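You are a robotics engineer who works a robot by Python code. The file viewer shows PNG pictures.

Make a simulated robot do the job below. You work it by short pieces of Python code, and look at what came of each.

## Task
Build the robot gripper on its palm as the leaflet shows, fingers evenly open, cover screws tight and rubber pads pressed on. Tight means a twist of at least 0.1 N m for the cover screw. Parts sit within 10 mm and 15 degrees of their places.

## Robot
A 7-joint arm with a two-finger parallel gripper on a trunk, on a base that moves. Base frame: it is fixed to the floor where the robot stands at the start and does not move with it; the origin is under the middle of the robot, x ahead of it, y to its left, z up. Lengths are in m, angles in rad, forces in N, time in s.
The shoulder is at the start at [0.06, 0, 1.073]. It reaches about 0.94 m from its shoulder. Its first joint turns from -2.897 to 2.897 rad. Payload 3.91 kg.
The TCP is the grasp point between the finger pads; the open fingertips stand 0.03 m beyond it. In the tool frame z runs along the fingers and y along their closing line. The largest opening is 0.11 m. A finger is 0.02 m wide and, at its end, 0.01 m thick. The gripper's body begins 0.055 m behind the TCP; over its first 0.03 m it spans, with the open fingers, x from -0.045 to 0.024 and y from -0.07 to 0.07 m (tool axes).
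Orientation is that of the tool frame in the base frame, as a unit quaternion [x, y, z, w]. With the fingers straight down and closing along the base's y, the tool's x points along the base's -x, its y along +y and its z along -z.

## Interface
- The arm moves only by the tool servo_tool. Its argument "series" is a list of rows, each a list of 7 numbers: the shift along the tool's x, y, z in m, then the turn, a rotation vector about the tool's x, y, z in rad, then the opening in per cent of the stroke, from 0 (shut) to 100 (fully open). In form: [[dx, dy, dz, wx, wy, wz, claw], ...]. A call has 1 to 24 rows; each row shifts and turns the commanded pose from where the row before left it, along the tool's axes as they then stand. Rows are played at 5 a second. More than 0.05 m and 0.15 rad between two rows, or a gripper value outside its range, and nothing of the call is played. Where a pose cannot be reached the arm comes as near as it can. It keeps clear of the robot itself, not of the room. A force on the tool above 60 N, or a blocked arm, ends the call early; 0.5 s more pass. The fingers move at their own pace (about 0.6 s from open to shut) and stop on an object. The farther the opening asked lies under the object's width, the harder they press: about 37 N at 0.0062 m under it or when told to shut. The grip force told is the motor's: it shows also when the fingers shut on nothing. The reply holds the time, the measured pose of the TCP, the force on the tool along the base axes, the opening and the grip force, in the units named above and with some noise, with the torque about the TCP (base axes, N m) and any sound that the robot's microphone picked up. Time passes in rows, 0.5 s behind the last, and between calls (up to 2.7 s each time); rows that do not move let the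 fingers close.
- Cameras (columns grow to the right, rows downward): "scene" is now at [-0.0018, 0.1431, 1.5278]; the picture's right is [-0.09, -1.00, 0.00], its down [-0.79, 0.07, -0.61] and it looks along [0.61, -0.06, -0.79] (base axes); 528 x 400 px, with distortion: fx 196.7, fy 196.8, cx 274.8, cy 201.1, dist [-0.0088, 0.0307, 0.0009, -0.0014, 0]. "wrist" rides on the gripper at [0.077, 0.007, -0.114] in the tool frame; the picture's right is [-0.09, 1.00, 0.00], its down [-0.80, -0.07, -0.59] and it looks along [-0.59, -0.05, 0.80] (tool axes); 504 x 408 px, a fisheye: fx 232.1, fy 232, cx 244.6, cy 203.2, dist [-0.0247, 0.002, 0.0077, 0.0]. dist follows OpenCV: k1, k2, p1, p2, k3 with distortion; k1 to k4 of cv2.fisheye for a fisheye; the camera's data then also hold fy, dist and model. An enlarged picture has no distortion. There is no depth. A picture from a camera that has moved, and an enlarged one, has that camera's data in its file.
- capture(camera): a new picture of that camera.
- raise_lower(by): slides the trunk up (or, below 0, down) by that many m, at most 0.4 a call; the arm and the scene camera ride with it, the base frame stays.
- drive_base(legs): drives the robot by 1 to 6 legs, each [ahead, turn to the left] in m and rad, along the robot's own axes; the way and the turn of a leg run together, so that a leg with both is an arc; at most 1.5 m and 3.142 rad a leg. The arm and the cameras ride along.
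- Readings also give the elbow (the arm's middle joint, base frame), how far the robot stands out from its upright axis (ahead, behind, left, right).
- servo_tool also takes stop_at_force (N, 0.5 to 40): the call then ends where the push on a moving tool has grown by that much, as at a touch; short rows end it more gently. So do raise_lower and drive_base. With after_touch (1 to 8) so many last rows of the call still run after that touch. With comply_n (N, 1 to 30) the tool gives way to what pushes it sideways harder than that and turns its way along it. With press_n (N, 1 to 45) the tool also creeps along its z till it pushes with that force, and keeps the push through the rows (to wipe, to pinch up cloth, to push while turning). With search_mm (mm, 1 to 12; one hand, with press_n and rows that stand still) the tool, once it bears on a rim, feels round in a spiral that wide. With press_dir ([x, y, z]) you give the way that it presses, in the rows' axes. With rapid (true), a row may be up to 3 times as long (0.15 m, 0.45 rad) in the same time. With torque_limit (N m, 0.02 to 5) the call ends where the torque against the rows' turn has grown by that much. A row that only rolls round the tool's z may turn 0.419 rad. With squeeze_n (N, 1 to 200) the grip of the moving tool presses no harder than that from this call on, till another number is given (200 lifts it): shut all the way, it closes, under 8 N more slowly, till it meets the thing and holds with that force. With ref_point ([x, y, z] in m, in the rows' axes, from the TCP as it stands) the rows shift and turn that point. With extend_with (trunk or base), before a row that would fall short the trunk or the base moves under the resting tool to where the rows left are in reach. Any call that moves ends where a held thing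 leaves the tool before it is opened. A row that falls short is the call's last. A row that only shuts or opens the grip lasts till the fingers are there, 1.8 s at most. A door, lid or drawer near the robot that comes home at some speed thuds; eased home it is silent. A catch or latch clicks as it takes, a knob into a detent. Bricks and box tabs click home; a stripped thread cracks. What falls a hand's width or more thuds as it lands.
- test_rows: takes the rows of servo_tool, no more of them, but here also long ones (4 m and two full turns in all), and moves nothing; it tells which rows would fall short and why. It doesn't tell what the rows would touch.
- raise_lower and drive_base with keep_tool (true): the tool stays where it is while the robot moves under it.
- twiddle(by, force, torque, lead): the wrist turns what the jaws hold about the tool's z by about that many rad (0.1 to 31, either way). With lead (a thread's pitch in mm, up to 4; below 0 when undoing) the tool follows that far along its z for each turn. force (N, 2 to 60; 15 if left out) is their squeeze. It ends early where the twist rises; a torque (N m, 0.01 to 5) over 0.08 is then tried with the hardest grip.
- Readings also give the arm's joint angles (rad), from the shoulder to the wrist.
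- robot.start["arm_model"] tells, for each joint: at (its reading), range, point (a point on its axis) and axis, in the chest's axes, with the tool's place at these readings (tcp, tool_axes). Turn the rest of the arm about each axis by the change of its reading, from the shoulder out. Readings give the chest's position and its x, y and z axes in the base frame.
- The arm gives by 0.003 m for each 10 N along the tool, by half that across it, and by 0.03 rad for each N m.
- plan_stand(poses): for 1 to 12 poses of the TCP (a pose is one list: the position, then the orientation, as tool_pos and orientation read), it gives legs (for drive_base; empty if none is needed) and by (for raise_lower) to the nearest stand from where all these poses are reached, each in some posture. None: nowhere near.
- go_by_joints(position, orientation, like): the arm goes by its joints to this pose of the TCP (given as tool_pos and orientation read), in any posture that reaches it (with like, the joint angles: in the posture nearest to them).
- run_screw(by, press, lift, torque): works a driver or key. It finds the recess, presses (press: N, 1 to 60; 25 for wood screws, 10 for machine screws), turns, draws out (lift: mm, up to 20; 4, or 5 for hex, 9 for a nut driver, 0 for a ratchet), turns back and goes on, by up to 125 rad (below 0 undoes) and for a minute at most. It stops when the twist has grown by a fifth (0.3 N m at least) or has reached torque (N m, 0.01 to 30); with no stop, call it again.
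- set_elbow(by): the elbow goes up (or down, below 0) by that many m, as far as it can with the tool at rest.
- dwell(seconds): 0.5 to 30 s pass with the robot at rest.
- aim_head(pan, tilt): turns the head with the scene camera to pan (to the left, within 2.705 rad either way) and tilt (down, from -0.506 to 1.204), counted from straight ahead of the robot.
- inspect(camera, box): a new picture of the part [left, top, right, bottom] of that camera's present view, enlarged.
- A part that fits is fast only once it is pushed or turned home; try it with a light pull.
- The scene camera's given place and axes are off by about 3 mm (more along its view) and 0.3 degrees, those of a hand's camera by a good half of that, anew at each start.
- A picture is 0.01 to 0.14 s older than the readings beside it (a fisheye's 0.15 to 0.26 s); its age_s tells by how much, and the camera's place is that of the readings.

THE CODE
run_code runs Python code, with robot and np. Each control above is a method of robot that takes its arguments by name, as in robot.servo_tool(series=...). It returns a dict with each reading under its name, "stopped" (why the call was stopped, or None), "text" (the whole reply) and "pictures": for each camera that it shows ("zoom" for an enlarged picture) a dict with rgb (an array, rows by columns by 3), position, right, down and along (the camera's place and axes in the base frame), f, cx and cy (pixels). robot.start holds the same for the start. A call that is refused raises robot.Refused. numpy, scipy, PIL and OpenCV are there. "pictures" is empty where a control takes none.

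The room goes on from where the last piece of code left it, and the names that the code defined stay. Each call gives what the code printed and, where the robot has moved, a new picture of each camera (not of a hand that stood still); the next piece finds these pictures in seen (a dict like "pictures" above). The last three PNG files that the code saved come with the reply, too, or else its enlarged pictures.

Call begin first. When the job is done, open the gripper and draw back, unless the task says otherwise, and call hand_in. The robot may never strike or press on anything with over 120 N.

Request:
begin()

```text
The code runs in /workdir/runs/start0.
time: 0.0
tool_pos: [0.2869, -0.2096, 1.1211]
orientation: [0.0, 1.0, -0.001, 0.001]
wrist_force: [-0.8, -0.9, -0.1]
wrist_torque: [0.0, -0.01, 0.02]
opening: 0.11
finger_force: 0.0
joint angles: [0.162, -0.175, -0.52, 2.199, -0.098, 1.096, -0.63]
elbow: [0.0222, -0.0146, 1.4518]
trunk travel left (down, up): [-0.518, 0.092]
robot x, y, heading: [0.0015, -0.0011, -0.005]
stands out: [0.343, 0.25, 0.258, 0.28]
chest position: [-0.0007, 0.0008, 1.0741]
chest axes: [[1.0, 0.0, 0.0], [0.0, 1.0, 0.0], [0.0, 0.0, 1.0]]
head pan, tilt: [-0.093, 0.909]
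at 0 s; pictures: scene, wrist
```

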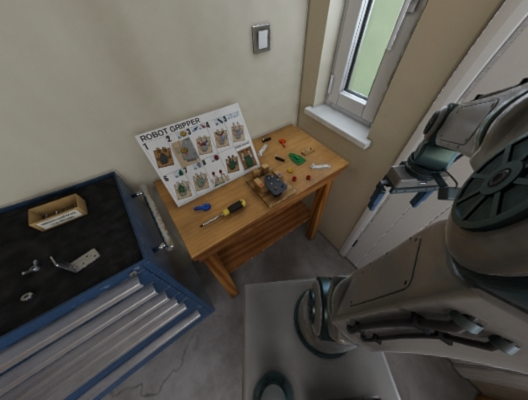

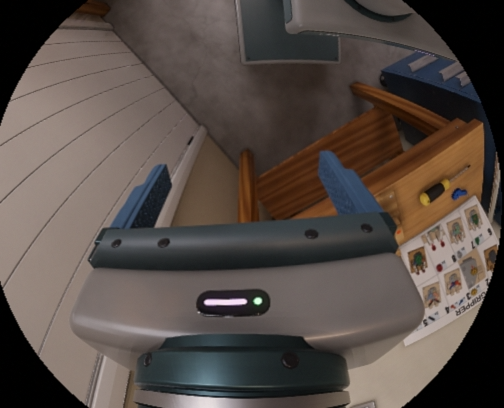

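```python
print(robot.start.keys())
print(robot.start['arm_model'])
r=robot.inspect(camera='scene',box=[130,95,270,210])
print(r['text'])
r=robot.inspect(camera='scene',box=[235,125,345,215])
r=robot.inspect(camera='scene',box=[180,165,290,245])
```

```text
dict_keys(['stopped', 'text', 'time', 'tool_pos', 'orientation', 'wrist_force', 'wrist_torque', 'opening', 'finger_force', 'joint angles', 'elbow', 'trunk travel left (down, up)', 'robot x, y, heading', 'stands out', 'chest position', 'chest axes', 'head pan, tilt', 'pictures', 'arm_model'])
{'at': [0.16162, -0.17506, -0.51958, 2.19946, -0.09739, 1.09624, -0.62989], 'range': [[-2.86234, 2.86234], [-1.46608, 2.05949], [-2.56563, 2.56563], [0.03491, 2.56563], [-2.86234, 2.86234], [-2.00713, 2.00713], [-3.00197, 3.00197]], 'point': [[0.06, 0.0, -0.1599], [0.06, 0.0, 0.0001], [0.0404, 0.0032, 0.1123], [0.0236, -0.0131, 0.38], [0.1158, -0.0849, 0.3623], [0.2869, -0.2096, 0.2535], [0.2869, -0.2096, 0.1835]], 'axis': [[0.0, 0.0, -1.0], [0.1609, 0.987, 0.0], [-0.1718, 0.028, 0.9847], [0.6222, 0.7781, 0.0865], [0.7188, -0.524, -0.4569], [0.5891, 0.8081, 0.0], [0.0, -0.0001, -1.0]], 'slides': [False, False, False, False, False, False, False], 'tcp': [0.2869, -0.2096, 0.0485], 'tool_axes': [[-1.0, 0.0, 0.0], [0.0, 1.0, -0.0001], [0.0, -0.0001, -1.0]]}
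3.47 times; it has an f, cx and cy of its own
at 0 s; pictures: 002_zoom.png, 003_zoom.png, 004_zoom.png
```

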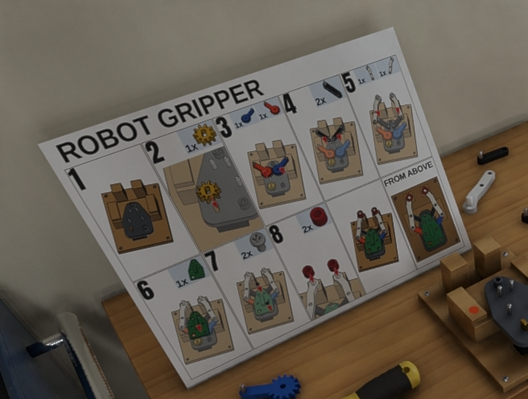

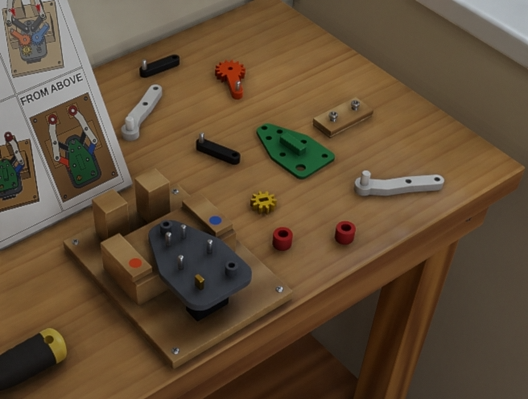

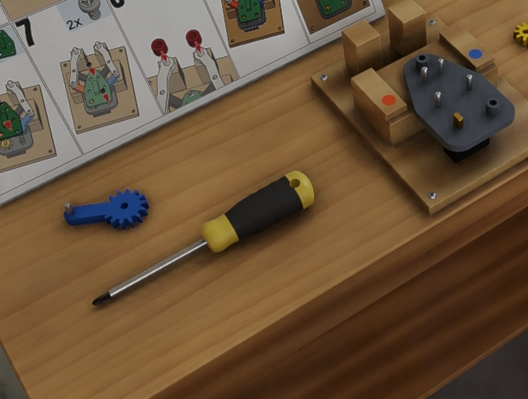

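```python
from PIL import Image
import cv2
def save(p,name,k=1.0):
    a=p['rgb'] if isinstance(p,dict) else p
    a=np.asarray(a).astype(np.uint8)
    if k!=1: a=cv2.resize(a,None,fx=k,fy=k,interpolation=cv2.INTER_CUBIC)
    Image.fromarray(a).save(name)
def zoom(cam,box,name=None,k=1.0):
    r=robot.inspect(camera=cam,box=[int(b) for b in box])
    p=r['pictures']['zoom']
    if name: save(p,name,k)
    return p
z1=zoom('scene',[140,115,215,180],'a.png',2)
z2=zoom('scene',[185,105,260,165],'b.png',2)
z3=zoom('scene',[165,145,260,210],'c.png',2)
print({k:v for k,v in z1.items() if k!='rgb'})
print({k:v for k,v in robot.start['pictures']['wrist'].items() if k!='rgb'})
```

```text
{'position': array([-0.0018,  0.1431,  1.5278]), 'right': array([-0.0926, -0.9957,  0.    ]), 'down': array([-0.7859,  0.0731, -0.6141]), 'along': array([ 0.6114, -0.0569, -0.7893]), 'f': 1207.2, 'cx': 858.5, 'cy': 528.5, 'age_s': 0.048}
{'position': array([ 0.2096, -0.2029,  1.2358]), 'right': array([0.0889, 0.996 , 0.0013]), 'down': array([ 0.8011, -0.0723,  0.5942]), 'along': array([ 0.5919, -0.0518, -0.8043]), 'f': 232.1, 'cx': 244.6, 'cy': 203.2, 'fy': 232.0, 'dist': array([-0.0247,  0.002 ,  0.0077,  0.    ]), 'model': 'fisheye', 'age_s': 0.19}
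at 0 s; pictures: a.png, b.png, c.png
```

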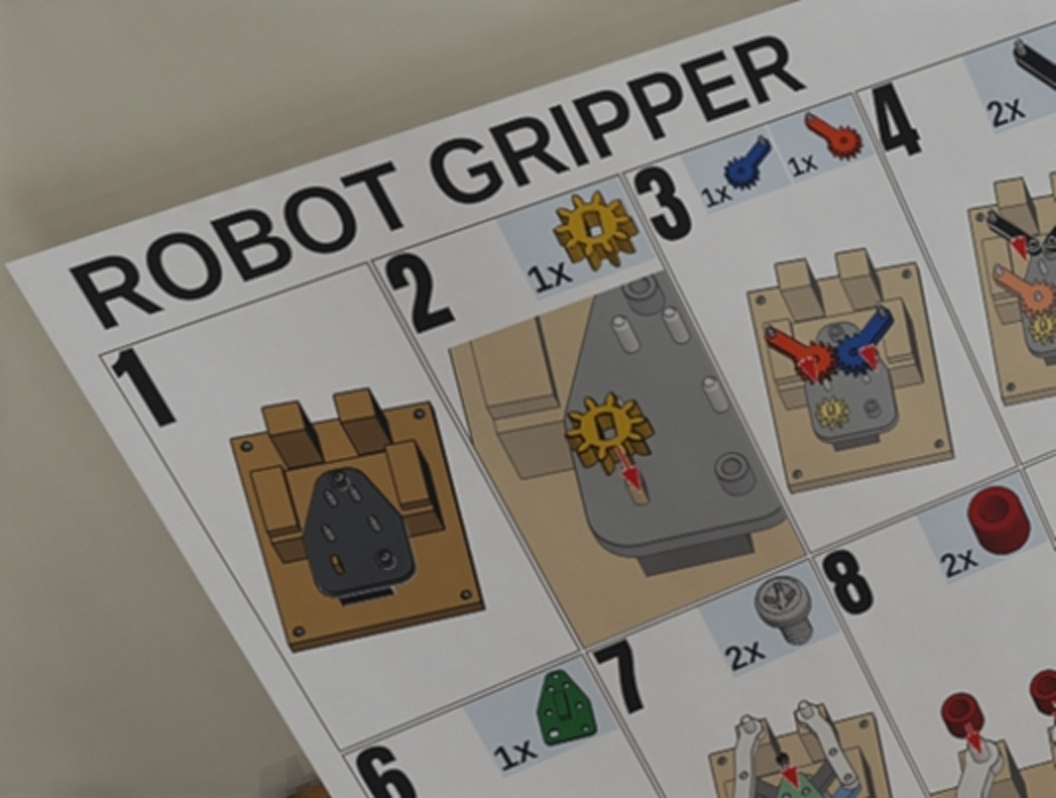

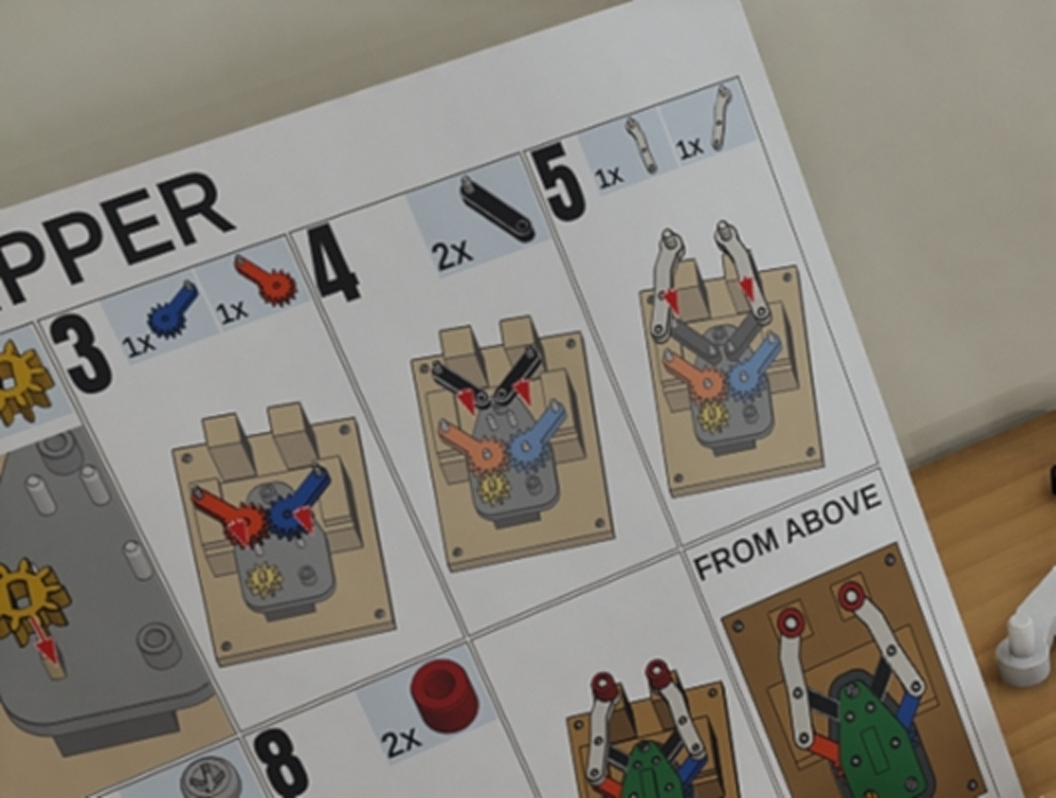

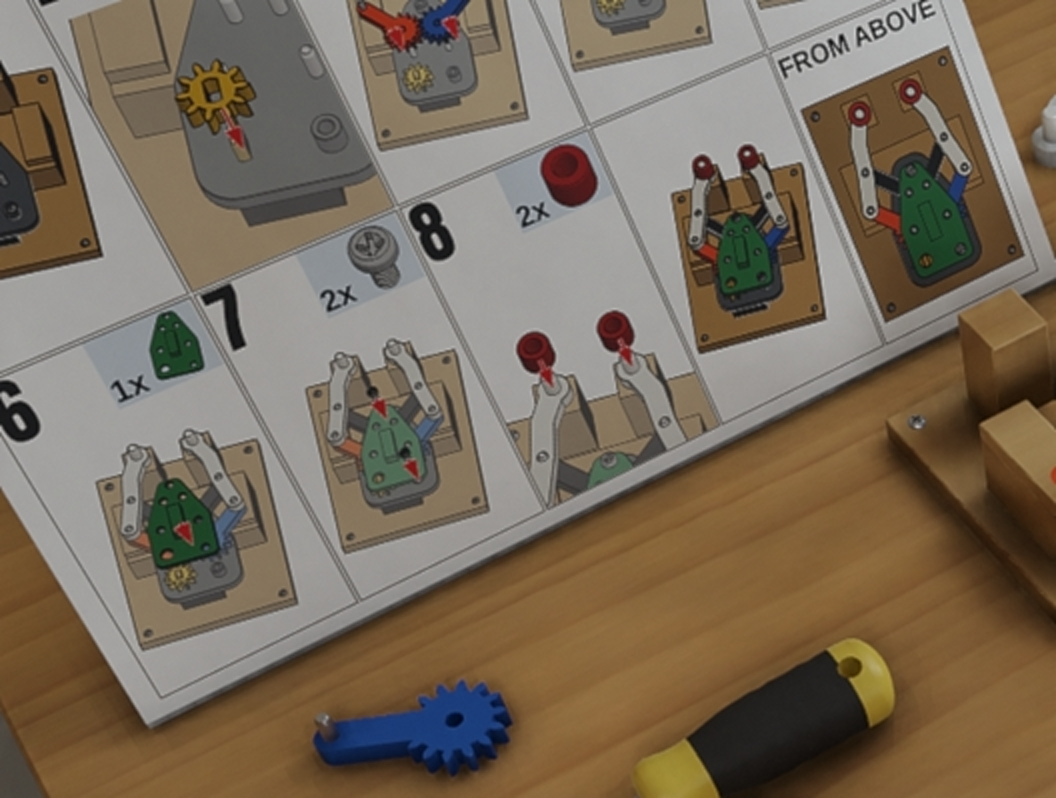

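```python
from scipy.spatial.transform import Rotation as Rot
np.set_printoptions(precision=4,suppress=True,linewidth=150)
def camR(p):
    M=np.array([p['right'],p['down'],p['along']]).T
    U,_,Vt=np.linalg.svd(M); return U@Vt
def ray(p,u,v):
    f=p['f']; fy=p.get('fy',f)
    K=np.array([[f,0,p['cx']],[0,fy,p['cy']],[0,0,1.]])
    pt=np.array([[[u,v]]],float)
    if p.get('model')=='fisheye':
        x=cv2.fisheye.undistortPoints(pt,K,np.array(p['dist'],float))[0,0]
    elif 'dist' in p and p['dist'] is not None:
        x=cv2.undistortPoints(pt,K,np.array(p['dist'],float))[0,0]
    else: x=np.array([(u-p['cx'])/f,(v-p['cy'])/fy])
    d=camR(p)@np.array([x[0],x[1],1.]); return np.array(p['position'],float),d/np.linalg.norm(d)
def proj(p,X):
    X=np.atleast_2d(np.array(X,float)); c=(X-np.array(p['position']))@camR(p)
    f=p['f']; fy=p.get('fy',f)
    K=np.array([[f,0,p['cx']],[0,fy,p['cy']],[0,0,1.]])
    if p.get('model')=='fisheye':
        o=cv2.fisheye.projectPoints(c[None],np.zeros(3),np.zeros(3),K,np.array(p['dist'],float))[0][0]
    elif 'dist' in p and p['dist'] is not None:
        o=cv2.projectPoints(c,np.zeros(3),np.zeros(3),K,np.array(p['dist'],float))[0][:,0]
    else: o=np.c_[c[:,0]/c[:,2]*f+p['cx'],c[:,1]/c[:,2]*fy+p['cy']]
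    return o if len(o)>1 else o[0]
def onz(p,u,v,z):
    o,d=ray(p,u,v); return o+d*(z-o[2])/d[2]
def tri(obs):
    A=np.zeros((3,3));b=np.zeros(3);rs=[ray(*o) for o in obs]
    for o,d in rs:
        M=np.eye(3)-np.outer(d,d);A+=M;b+=M@o
    X=np.linalg.solve(A,b)
    return X,np.array([np.linalg.norm(np.cross(X-o,d)) for o,d in rs])
S0=robot.start['pictures']['scene'];W0=robot.start['pictures']['wrist']
print(tri([(S0,242,204),(W0,424,199)]))
print(tri([(S0,201,226),(W0,470,165)]))
print(tri([(S0,194,260),(W0,478,119)]))
save(W0,'a.png',2);save(S0,'b.png',2)
```

```text
(array([0.5179, 0.236 , 0.8544]), array([0.0005, 0.0005]))
(array([0.4195, 0.395 , 0.855 ]), array([0.0027, 0.0027]))
(array([0.2943, 0.4113, 0.8257]), array([0.003, 0.003]))
at 0 s; pictures: a.png, b.png
```

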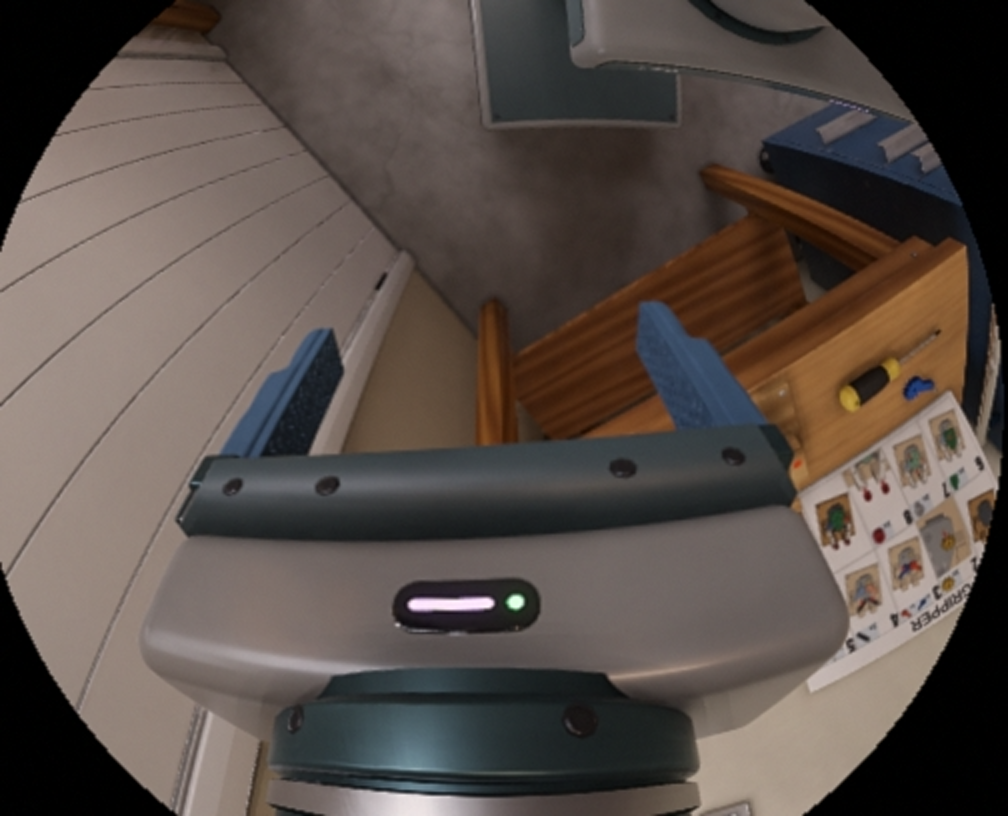

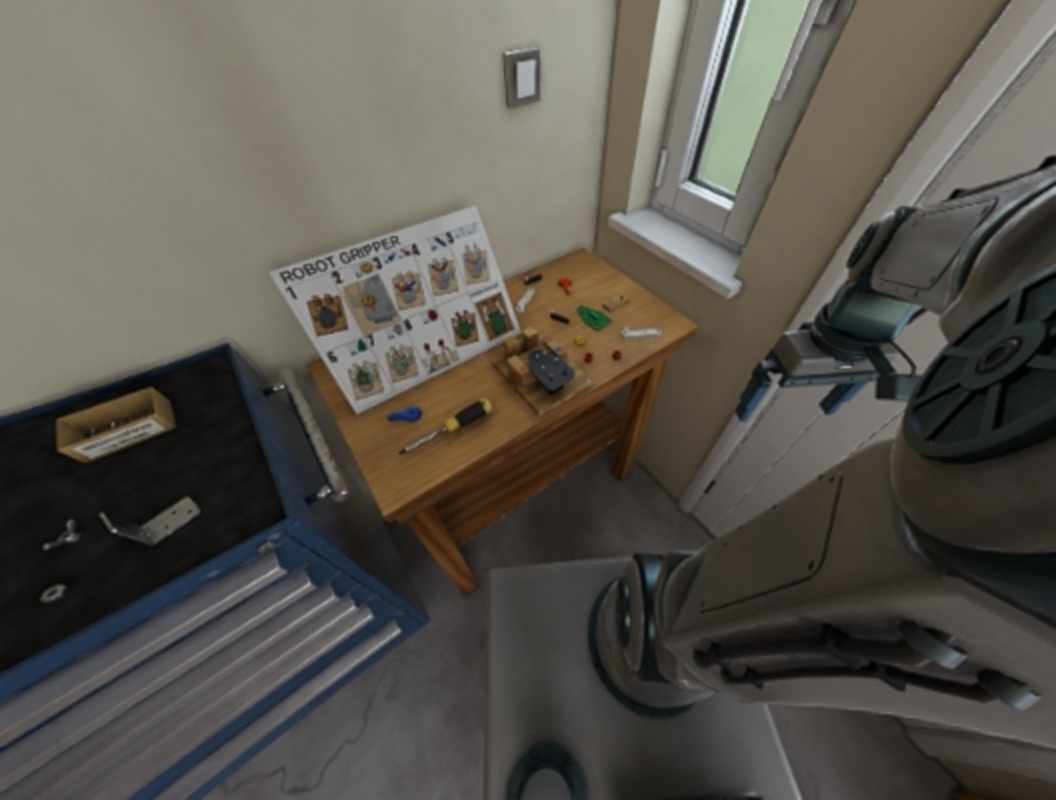

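```python
def ortho(p,c,z,w=0.3,h=None,res=0.0005,ang=0.0,grid=None):
    # top view; image up = direction ang (from +x), image right = -y rotated
    h=h or w
    n=int(w/res);m=int(h/res)
    uu,vv=np.meshgrid(np.arange(n)-n/2,np.arange(m)-m/2)
    up=np.array([np.cos(ang),np.sin(ang)]);rt=np.array([np.sin(ang),-np.cos(ang)])
    X=np.zeros((m,n,3));X[...,:2]=np.array(c[:2])+uu[...,None]*res*rt-vv[...,None]*res*up;X[...,2]=z
    q=proj(p,X.reshape(-1,3)).reshape(m,n,2).astype(np.float32)
    im=cv2.remap(np.asarray(p['rgb']).astype(np.uint8),q[...,0],q[...,1],cv2.INTER_CUBIC)
    return im
for nm,(u,v) in dict(FL=(193,260),FR=(349,163),BR=(292,124),BL=(154,183),palm=(276,186),blue=(203,207),red=(283,142),white=(321,166),leafL=(178,207),leafR=(260,167),scr=(308,152)).items():
    print(nm,onz(S0,u,v,0.83))
zz=zoom('scene',[180,110,360,270])
save(ortho(zz,[0.6,0.05],0.83,w=0.9,h=0.7,res=0.001),'a.png')
```

```text
FL [0.2961 0.4143 0.83  ]
FR [ 0.7573 -0.3231  0.83  ]
BR [ 1.1587 -0.0771  0.83  ]
BL [0.7033 0.6628 0.83  ]
palm [0.6293 0.0786 0.83  ]
blue [0.5354 0.4096 0.83  ]
red [0.9722 0.004  0.83  ]
white [ 0.7479 -0.1694  0.83  ]
leafL [0.5457 0.5185 0.83  ]
leafR [0.7694 0.1486 0.83  ]
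scr [ 0.8676 -0.1242  0.83  ]
at 0 s; pictures: a.png
```

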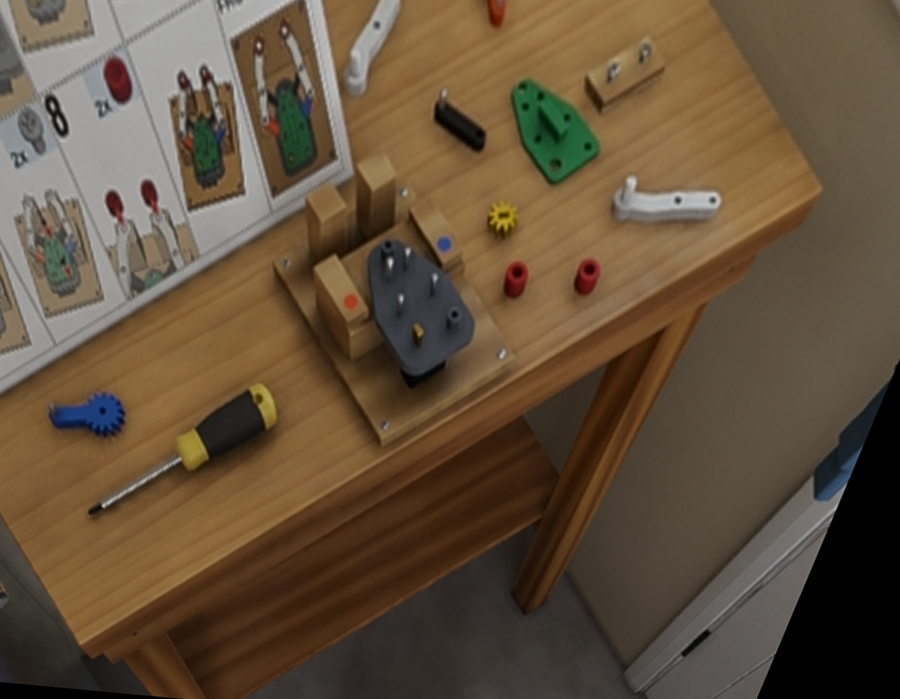

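```python
TH=np.arctan2(0.530,0.848); nT=np.array([np.cos(TH),np.sin(TH)]); lT=np.array([-np.sin(TH),np.cos(TH)])
def tf(X): return np.array([np.dot(X[:2],nT),np.dot(X[:2],lT)])
for nm,(u,v) in dict(door1=(340,253),door2=(358,268),legL=(234,297),legR=(310,240),cart=(214,311)).items():
    X=onz(S0,u,v,0);print(nm,X,tf(X))
print('base corner',tri([(S0,245,284),(W0,341,63)]))
print('sill',tf(onz(S0,365,148,0.95)),tf(onz(S0,365,148,1.05)))
r=robot.aim_head(pan=-1.9,tilt=0.9); print(r['text']); 
P1=robot.capture(camera='scene')['pictures']['scene']; save(P1,'a.png',1.5)
r=robot.aim_head(pan=2.2,tilt=0.9)
P2=robot.capture(camera='scene')['pictures']['scene']; save(P2,'b.png',1.5)
r=robot.aim_head(pan=0,tilt=0.95)
```

```text
door1 [ 0.5978 -0.4483 -0.    ] [ 0.2693 -0.697 ]
door2 [ 0.4653 -0.5517  0.    ] [ 0.1022 -0.7144]
legL [0.3469 0.4022 0.    ] [0.5074 0.1572]
legR [ 0.7354 -0.2274  0.    ] [ 0.5031 -0.5826]
cart [0.2721 0.5349 0.    ] [0.5143 0.3093]
base corner (array([0.2874, 0.2421, 0.2929]), array([0.0721, 0.0721]))
sill [ 0.4261 -0.682 ] [ 0.3652 -0.5428]
time: 2.2
tool_pos: [0.2869, -0.2096, 1.1211]
orientation: [0.0, 1.0, -0.001, 0.001]
wrist_force: [0.5, 0.3, 0.6]
wrist_torque: [0.0, 0.02, -0.02]
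opening: 0.11
finger_force: 0.0
joint angles: [0.162, -0.175, -0.52, 2.199, -0.098, 1.096, -0.63]
elbow: [0.0222, -0.0146, 1.4518]
trunk travel left (down, up): [-0.518, 0.092]
robot x, y, heading: [0.0015, -0.0011, -0.005]
stands out: [0.343, 0.25, 0.258, 0.28]
chest position: [-0.0007, 0.0008, 1.0741]
chest axes: [[1.0, 0.0, 0.0], [0.0, 1.0, 0.0], [0.0, 0.0, 1.0]]
head pan, tilt: [-1.899, 0.902]
at 8 s; pictures: scene, wrist, a.png, b.png
```

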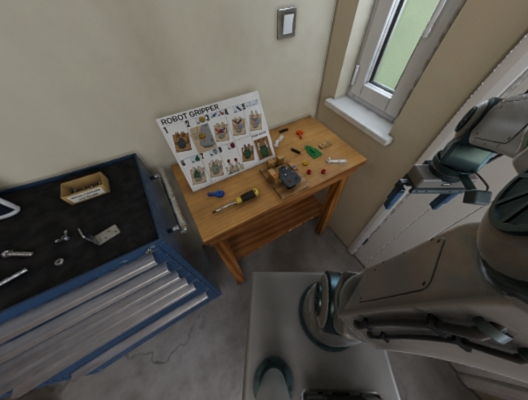

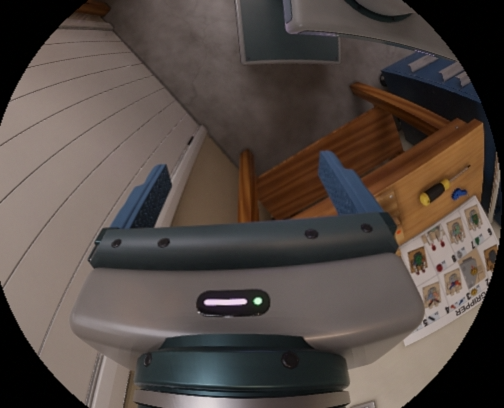

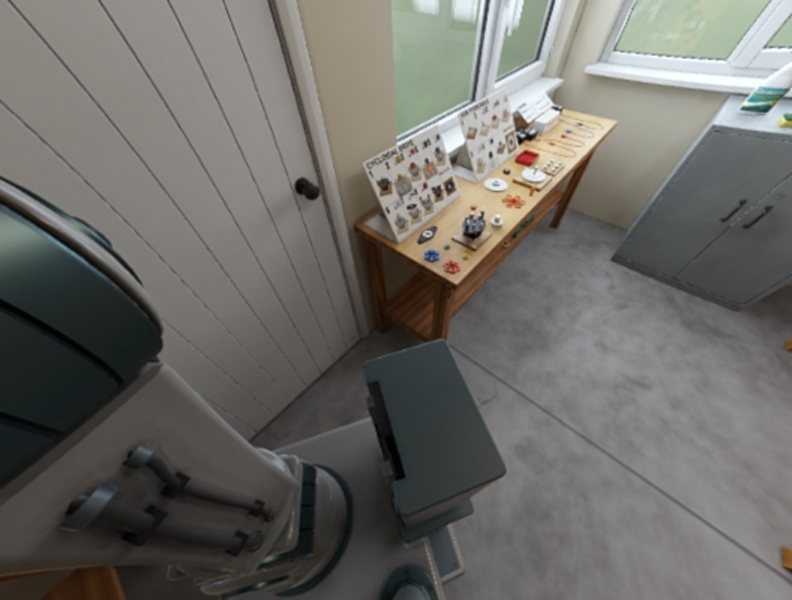

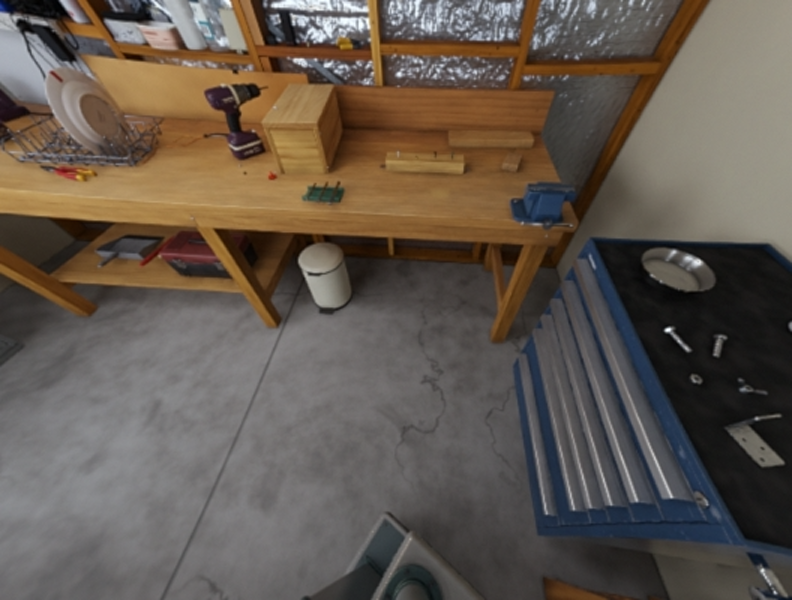

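```python
for nm,(u,v),z in [('leg',(440,340),0),('corner',(456,285),0.83),('corner2',(357,227),0.83),('knob',(308,188),1.0)]:
    X=onz(P1,u/1.5,v/1.5,z);print(nm,X,tf(X))
```

```text
leg [-0.5534 -0.7341  0.    ] [-0.8584 -0.3292]
corner [-0.4313 -0.4626  0.83  ] [-0.6109 -0.1637]
corner2 [-0.1973 -0.8506  0.83  ] [-0.6181 -0.6167]
knob [-0.0653 -0.8765  1.    ] [-0.5199 -0.7086]
at 8 s; pictures: none, as the robot has not moved
```

```python
r=robot.drive_base(legs=[[0,TH+np.radians(55)],[-0.305,0],[0,-np.radians(55)]])
print(r['text']); print(tf(np.array(r['robot x, y, heading'])))
```

```text
time: 16.6
tool_pos: [0.3338, -0.3385, 1.1217]
orientation: [-0.267, 0.964, 0.0, 0.0]
wrist_force: [-0.8, 0.2, 0.0]
wrist_torque: [0.0, 0.0, 0.0]
opening: 0.11
finger_force: 0.1
joint angles: [0.162, -0.175, -0.52, 2.201, -0.098, 1.096, -0.63]
elbow: [0.0062, -0.3053, 1.4509]
trunk travel left (down, up): [-0.518, 0.092]
robot x, y, heading: [-0.0207, -0.3069, 0.539]
stands out: [0.343, 0.251, 0.258, 0.279]
chest position: [-0.0204, -0.307, 1.0734]
chest axes: [[0.8567, 0.5158, -0.0001], [-0.5158, 0.8567, -0.0001], [0.0, 0.0001, 1.0]]
head pan, tilt: [0.0, 0.949]
[-0.1802 -0.2493]
at 17 s; pictures: scene, wrist
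```

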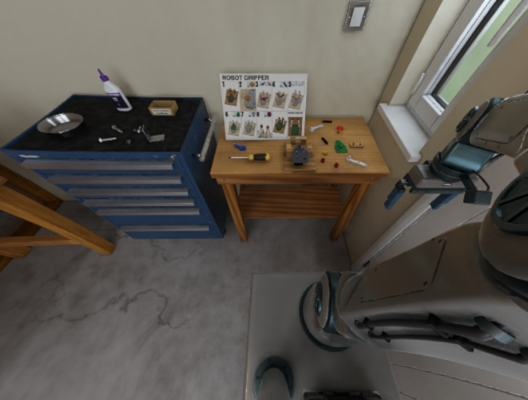

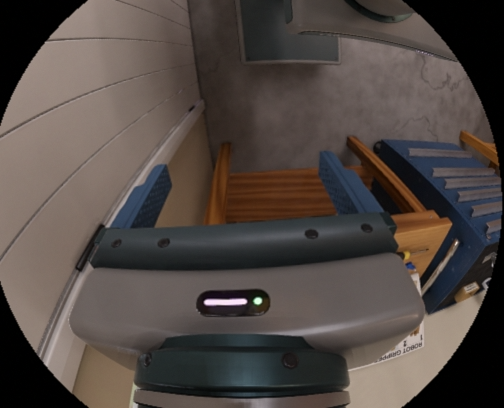

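```python
S1=seen['scene'];W1=seen['wrist']
Z1=zoom('scene',[205,60,400,200],'a.png',2)
save(zz,'b.png',2)
for nm,(u,v) in dict(bl=(243,64),br=(340,63)).items():
    for z in (0.15,0.3): print(nm,z,tf(onz(W1,u,v,z))-tf(np.array(r['robot x, y, heading'])))
```

```text
bl 0.15 [ 0.2418 -0.2171]
bl 0.3 [ 0.2369 -0.2155]
br 0.15 [0.2455 0.2364]
br 0.3 [0.2401 0.1753]
at 17 s; pictures: a.png, b.png
```

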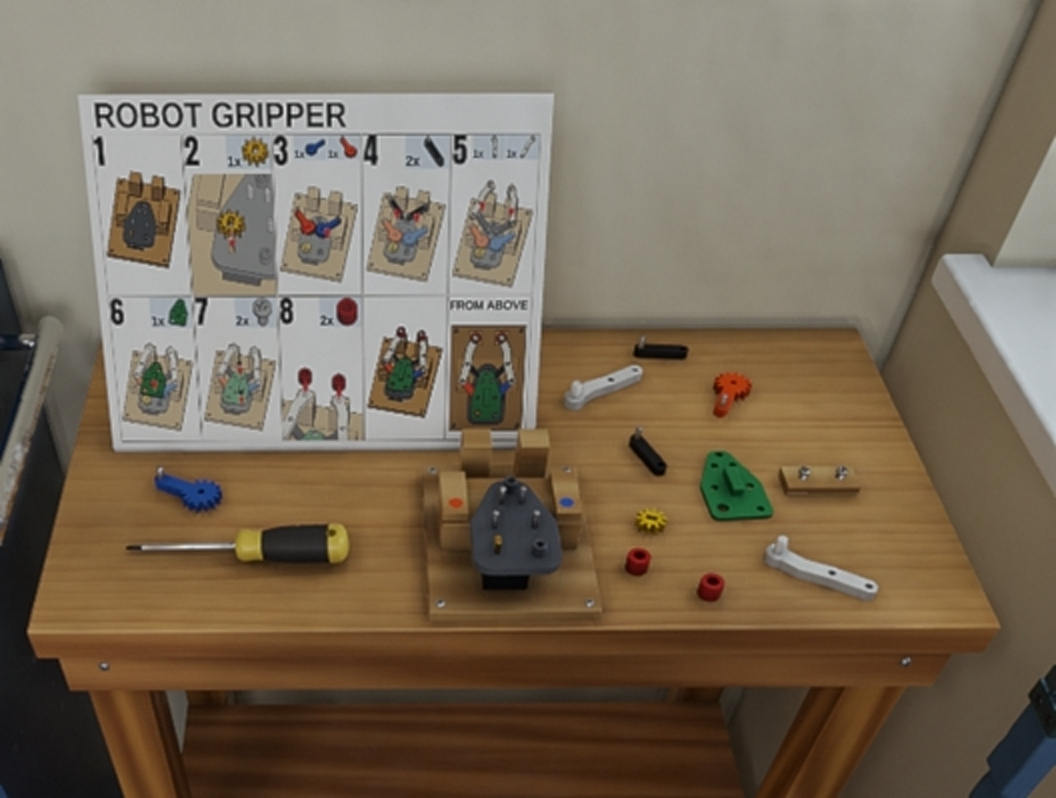

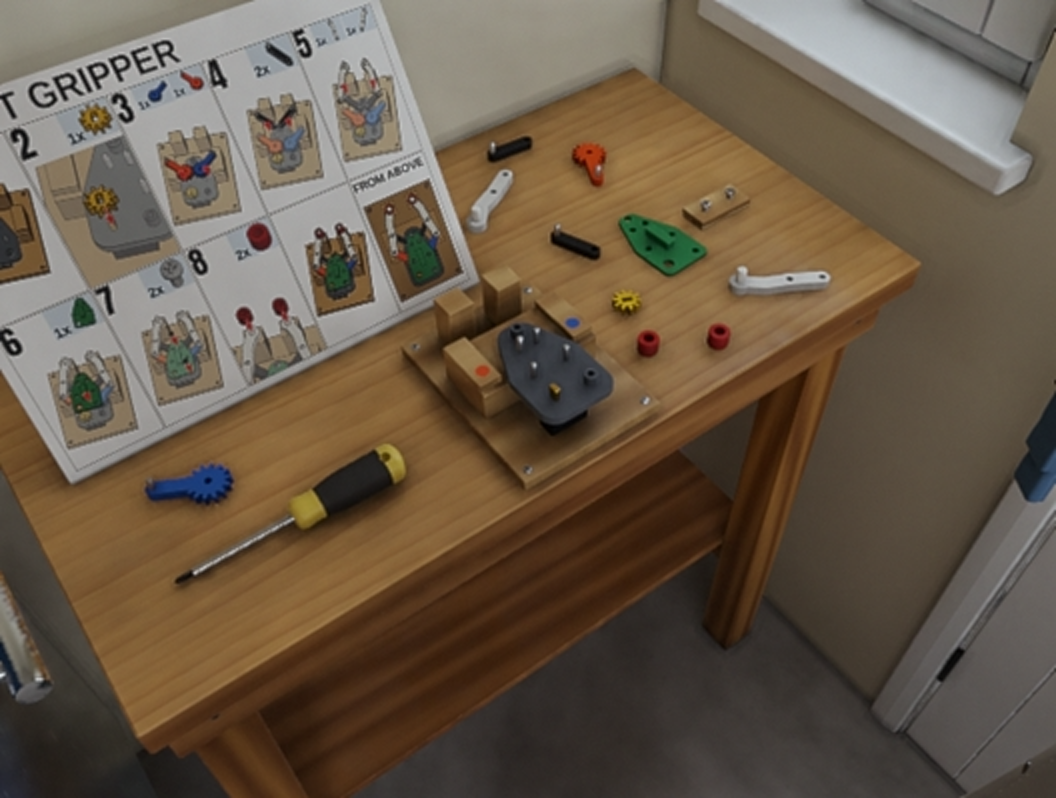

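```python
def h2(u): return (u-0.5)/2
pairs=dict(FL=((28,631),(138,739)),FR=((998,624),(919,264)),BR=((858,329),(634,69)),leafBL=((114,449),(72,481)),leafTR=((554,94),(380,0)),jigscrewFL=((441,603),(528,470)),jigscrewFR=((590,603),(645,400)),reddot=((456,503),(483,371)),bluedot=((567,503),(573,323)),sill=((935,271),(699,15)))
PT={}
for k,(a,b) in pairs.items():
    X,e=tri([(Z1,h2(a[0]),h2(a[1])),(zz,h2(b[0]),h2(b[1]))]);PT[k]=X;print(k,X,tf(X),e)
d=PT['FR']-PT['FL'];print(np.arctan2(d[0],-d[1]),TH)
```

```text
FL [0.2947 0.4114 0.8515] [0.468  0.1927] [0.0005 0.0005]
FR [ 0.7386 -0.3075  0.8495] [ 0.4634 -0.6522] [0.0006 0.0006]
BR [ 1.1413 -0.0693  0.8429] [ 0.9311 -0.6636] [0.0004 0.0004]
leafBL [0.5267 0.5027 0.8565] [0.7131 0.1472] [0.0014 0.0014]
leafTR [0.8255 0.209  1.1213] [ 0.8108 -0.2603] [0.0128 0.0128]
jigscrewFL [0.4998 0.1163 0.8622] [ 0.4855 -0.1663] [0.0001 0.0001]
jigscrewFR [0.569  0.0054 0.8609] [ 0.4853 -0.297 ] [0.0007 0.0007]
reddot [0.5818 0.1484 0.9001] [ 0.572  -0.1825] [0.0004 0.0004]
bluedot [0.6343 0.0642 0.8989] [ 0.5719 -0.2817] [0.0005 0.0005]
sill [ 1.0567 -0.1241  0.961 ] [ 0.8303 -0.6653] [0.0048 0.0048]
0.5531575055723209 0.5585993153435624
at 17 s; pictures: none, as the robot has not moved
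```

```python
r=robot.drive_base(legs=[[0,0.016],[0.34,0]])
print(r['text']); print(tf(np.array(r['robot x, y, heading'])))
r=robot.aim_head(pan=-0.3,tilt=1.0)
```

```text
time: 19.3
tool_pos: [0.6351, -0.1416, 1.1222]
orientation: [-0.276, 0.961, -0.001, 0.0]
wrist_force: [0.4, -0.3, -0.9]
wrist_torque: [0.01, 0.0, 0.01]
opening: 0.11
finger_force: 0.1
joint angles: [0.162, -0.175, -0.52, 2.201, -0.098, 1.096, -0.63]
elbow: [0.3099, -0.1175, 1.4517]
trunk travel left (down, up): [-0.518, 0.092]
robot x, y, heading: [0.2794, -0.116, 0.563]
stands out: [0.343, 0.252, 0.258, 0.28]
chest position: [0.2816, -0.1181, 1.0736]
chest axes: [[0.8467, 0.5321, 0.0004], [-0.5321, 0.8467, 0.0], [-0.0003, -0.0002, 1.0]]
head pan, tilt: [0.0, 0.949]
[ 0.1755 -0.2464]
at 21 s; pictures: scene, wrist
```

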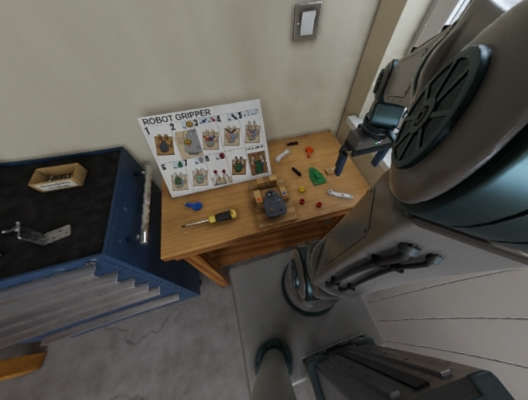

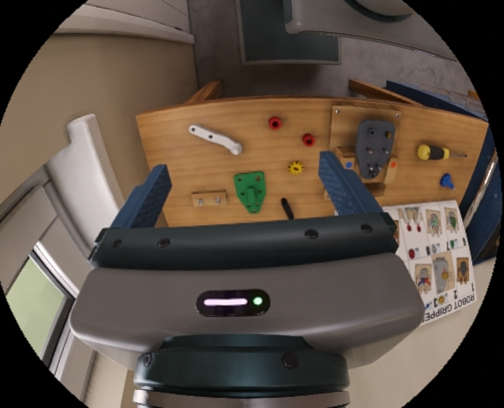

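```python
S2=seen['scene'];W2=seen['wrist']
Za=zoom('scene',[215,130,285,185],'a.png',2)
Zb=zoom('scene',[235,170,315,230],'b.png',2)
Zc=zoom('scene',[265,135,365,212],'c.png',2)
```

```text
at 21 s; pictures: a.png, b.png, c.png
```

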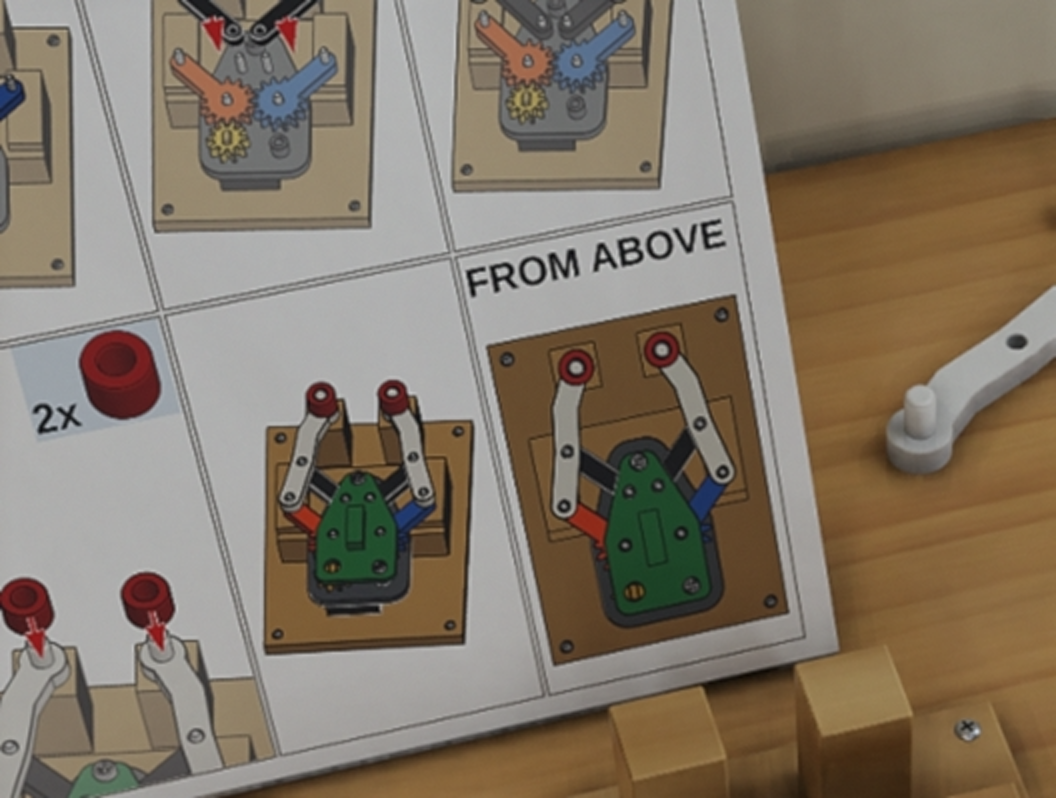

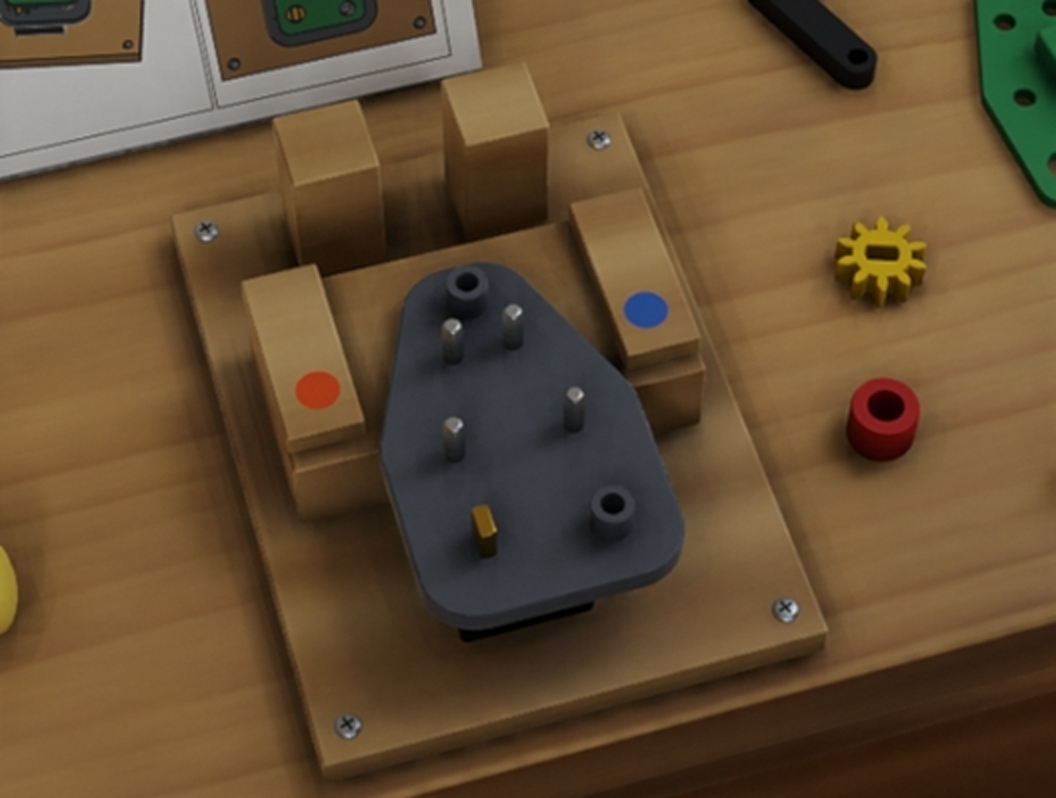

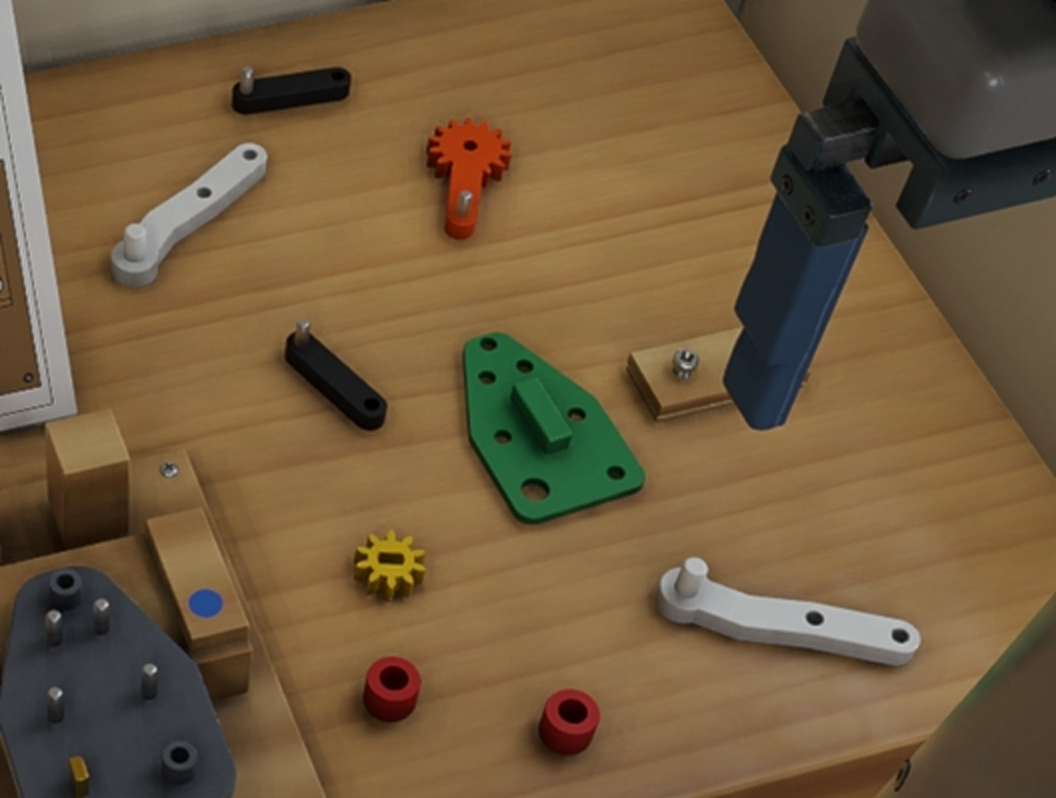

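```python
TH=0.555
RT=Rot.from_euler('z',TH).as_matrix()   # T -> base
nT=RT[:2,0];lT=RT[:2,1]
def T(p):
    q=dict(p)
    if q.get('isT'): return q
    for k in ('position','right','down','along'): q[k]=RT.T@np.array(p[k],float)
    q['isT']=True
    return q
class St: pass
st=St(); st.claw=100
def upd(r):
    if 'tool_pos' in r:
        st.p=RT.T@np.array(r['tool_pos']); st.R=RT.T@Rot.from_quat(r['orientation']).as_matrix()
        st.F=RT.T@np.array(r['wrist_force']); st.M=RT.T@np.array(r['wrist_torque']); st.open=r['opening']; st.ff=r['finger_force']; st.q=r['joint angles']; st.r=r
    return r
R0=np.array([[-1,0,0],[0,1,0],[0,0,-1.]])
def Rz(a): return Rot.from_euler('z',a).as_matrix()
def Ryaw(deg): return Rz(np.radians(deg))@R0
def yaw_of(R): return np.degrees(np.arctan2(-R[1,0],-R[0,0]))
def show(tag=''):
    print(tag,'p',st.p,'yaw %.2f'%yaw_of(st.R),'zax',st.R[:,2],'F',np.round(st.F,1),'M',np.round(st.M,2),'open',st.open,'ff',st.ff,'stop',st.r.get('stopped'))
for i in range(5):
    r=upd(robot.dwell(seconds=0.5)); c=robot.capture(camera='wrist'); w=T(c['pictures']['wrist'])
    print(r['tool_pos'],r['orientation'],w['position'],w['along'],w['right'],r['wrist_force'])
print(r['text']); print(c['text']); print(c.keys())
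show()
```

```text
[0.6355, -0.1414, 1.122] [-0.276, 0.961, -0.001, 0.0] [ 0.3889 -0.4499  1.2355] [ 0.5925 -0.0488 -0.804 ] [ 0.0817  0.9966 -0.0002] [0.3, 0.2, 0.5]
[0.6355, -0.1414, 1.122] [-0.276, 0.961, -0.001, 0.0] [ 0.3889 -0.4499  1.2355] [ 0.5925 -0.0488 -0.804 ] [ 0.0816  0.9967 -0.0002] [-0.6, -0.3, 0.0]
[0.6354, -0.1414, 1.122] [-0.276, 0.961, -0.001, 0.0] [ 0.3889 -0.4499  1.2355] [ 0.5925 -0.0488 -0.804 ] [ 0.0816  0.9967 -0.0002] [-0.7, 0.3, 0.0]
[0.6354, -0.1414, 1.122] [-0.276, 0.961, -0.001, 0.0] [ 0.3889 -0.4499  1.2355] [ 0.5925 -0.0488 -0.804 ] [ 0.0816  0.9967 -0.0002] [0.0, 0.6, -0.7]
[0.6354, -0.1414, 1.122] [-0.276, 0.961, -0.001, 0.0] [ 0.3889 -0.4499  1.2355] [ 0.5925 -0.0488 -0.804 ] [ 0.0816  0.9967 -0.0002] [-0.9, -0.1, -0.2]
time: 23.1
tool_pos: [0.6354, -0.1414, 1.122]
orientation: [-0.276, 0.961, -0.001, 0.0]
wrist_force: [-0.9, -0.1, -0.2]
mean force: [0.03, 0.21, -0.01]
wrist_torque: [0.02, -0.03, -0.01]
opening: 0.11
finger_force: 0.1
joint angles: [0.162, -0.175, -0.52, 2.201, -0.098, 1.096, -0.63]
elbow: [0.3099, -0.1175, 1.4517]
trunk travel left (down, up): [-0.518, 0.092]
robot x, y, heading: [0.2794, -0.116, 0.563]
stands out: [0.343, 0.252, 0.258, 0.28]
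chest position: [0.2819, -0.1179, 1.0736]
chest axes: [[0.8467, 0.532, 0.0], [-0.532, 0.8467, 0.0], [0.0, 0.0, 1.0]]
head pan, tilt: [-0.3, 1.0]
taken
dict_keys(['stopped', 'text', 'taken', 'pictures'])
 p [ 0.4655 -0.455   1.122 ] yaw 0.25 zax [-0.0005 -0.0019 -1.    ] F [-0.8  0.4 -0.2] M [ 0.   -0.04 -0.01] open 0.11 ff 0.1 stop None
at 23 s; pictures: scene, wrist
```

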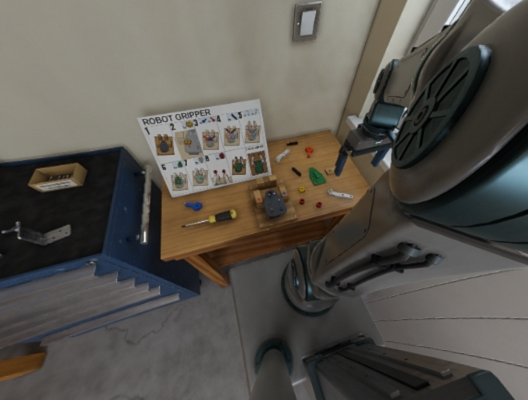

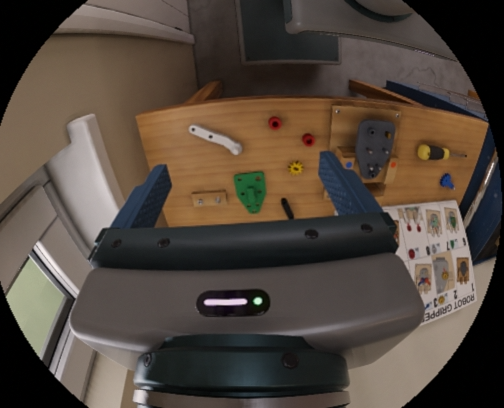

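```python
def mkrows(p0,Ra,p1,Rb,claw,step=0.03,astep=0.12,n=None):
    p0=np.array(p0,float);p1=np.array(p1,float)
    rv=Rot.from_matrix(Ra.T@Rb).as_rotvec()
    if n is None: n=int(max(1,np.ceil(np.linalg.norm(p1-p0)/step),np.ceil(np.linalg.norm(rv)/astep)))
    rows=[];R=Ra.copy();dR=Rot.from_rotvec(rv/n).as_matrix()
    for i in range(n):
        rows.append([float(x) for x in list(R.T@(p1-p0)/n)+list(rv/n)]+[float(claw)]);R=R@dR
    return rows
def servo(rows,**kw):
    r=upd(robot.servo_tool(series=rows,**kw)); st.claw=rows[-1][6]
    return r
def move(p=None,R=None,claw=None,step=0.03,astep=0.12,fix=1,tol=0.0003,quiet=False,**kw):
    p=st.p.copy() if p is None else np.array(p,float); R=st.R.copy() if R is None else (Ryaw(R) if np.isscalar(R) else R)
    claw=st.claw if claw is None else claw
    rows=mkrows(st.p,st.R,p,R,claw,step,astep)
    while rows:
        r=servo(rows[:24],**kw); rows=rows[24:]
        if r['stopped']: print('STOPPED',r['stopped']); show(); return r
    for i in range(fix):
        e=np.linalg.norm(p-st.p); a=Rot.from_matrix(st.R.T@R).magnitude()
        if e>0.01 or a>0.05: print('far off',e,a); break
        if e>tol or a>0.004: r=servo(mkrows(st.p,st.R,p,R,claw))
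        else: break
    if not quiet: show('move')
    return r
def cap(cam='wrist'):
    p=T(robot.capture(camera=cam)['pictures'][cam]); p['tp']=st.p.copy(); p['tR']=st.R.copy(); p['cam']=cam; return p
def zoom(cam,box,name=None,k=1.0):
    r=robot.inspect(camera=cam,box=[int(round(b)) for b in box])
    p=T(r['pictures']['zoom']); p['tp']=st.p.copy(); p['tR']=st.R.copy(); p['cam']=cam
    if name: save(p,name,k)
    return p
def zat(X,half=42,cam='wrist',name=None,k=1.0,full=None):
    full=full or cap(cam); u,v=proj(full,X); H,W=full['rgb'].shape[:2]
    hv=half*H/W
    u=np.clip(u,half,W-half);v=np.clip(v,hv,H-hv)
    return zoom(cam,[u-half,v-hv,u+half,v+hv],name,k)
move([0.57,-0.235,1.04],0,fix=0)
move([0.57,-0.235,1.0],0)
w=cap(); 
z=zat([0.56,-0.232,0.90],half=100,name='a.png',k=2)
print({k:v for k,v in z.items() if k!='rgb'})
```

```text
move p [ 0.5669 -0.2355  1.0397] yaw 0.25 zax [-0.003  -0.0033 -1.    ] F [ 0.2 -0.4  0. ] M [ 0.01  0.05 -0.04] open 0.11 ff 0.0 stop None
move p [ 0.5691 -0.2353  1.0016] yaw 0.25 zax [ 0.0027  0.0096 -0.9999] F [-0.5 -0.3 -0.5] M [-0.02 -0.01 -0.01] open 0.11 ff 0.0 stop None
{'position': array([ 0.4916, -0.2283,  1.1148]), 'right': array([0.083 , 0.9966, 0.0064]), 'down': array([ 0.7995, -0.0704,  0.5966]), 'along': array([ 0.595 , -0.0445, -0.8025]), 'f': 443.8, 'cx': 250.7, 'cy': 445.3, 'age_s': 0.191, 'isT': True, 'tp': array([ 0.5691, -0.2353,  1.0016]), 'tR': array([[-1.    , -0.0044,  0.0027],
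       [-0.0043,  0.9999,  0.0096],
       [-0.0028,  0.0096, -0.9999]]), 'cam': 'wrist'}
at 27 s; pictures: scene, wrist, a.png
```

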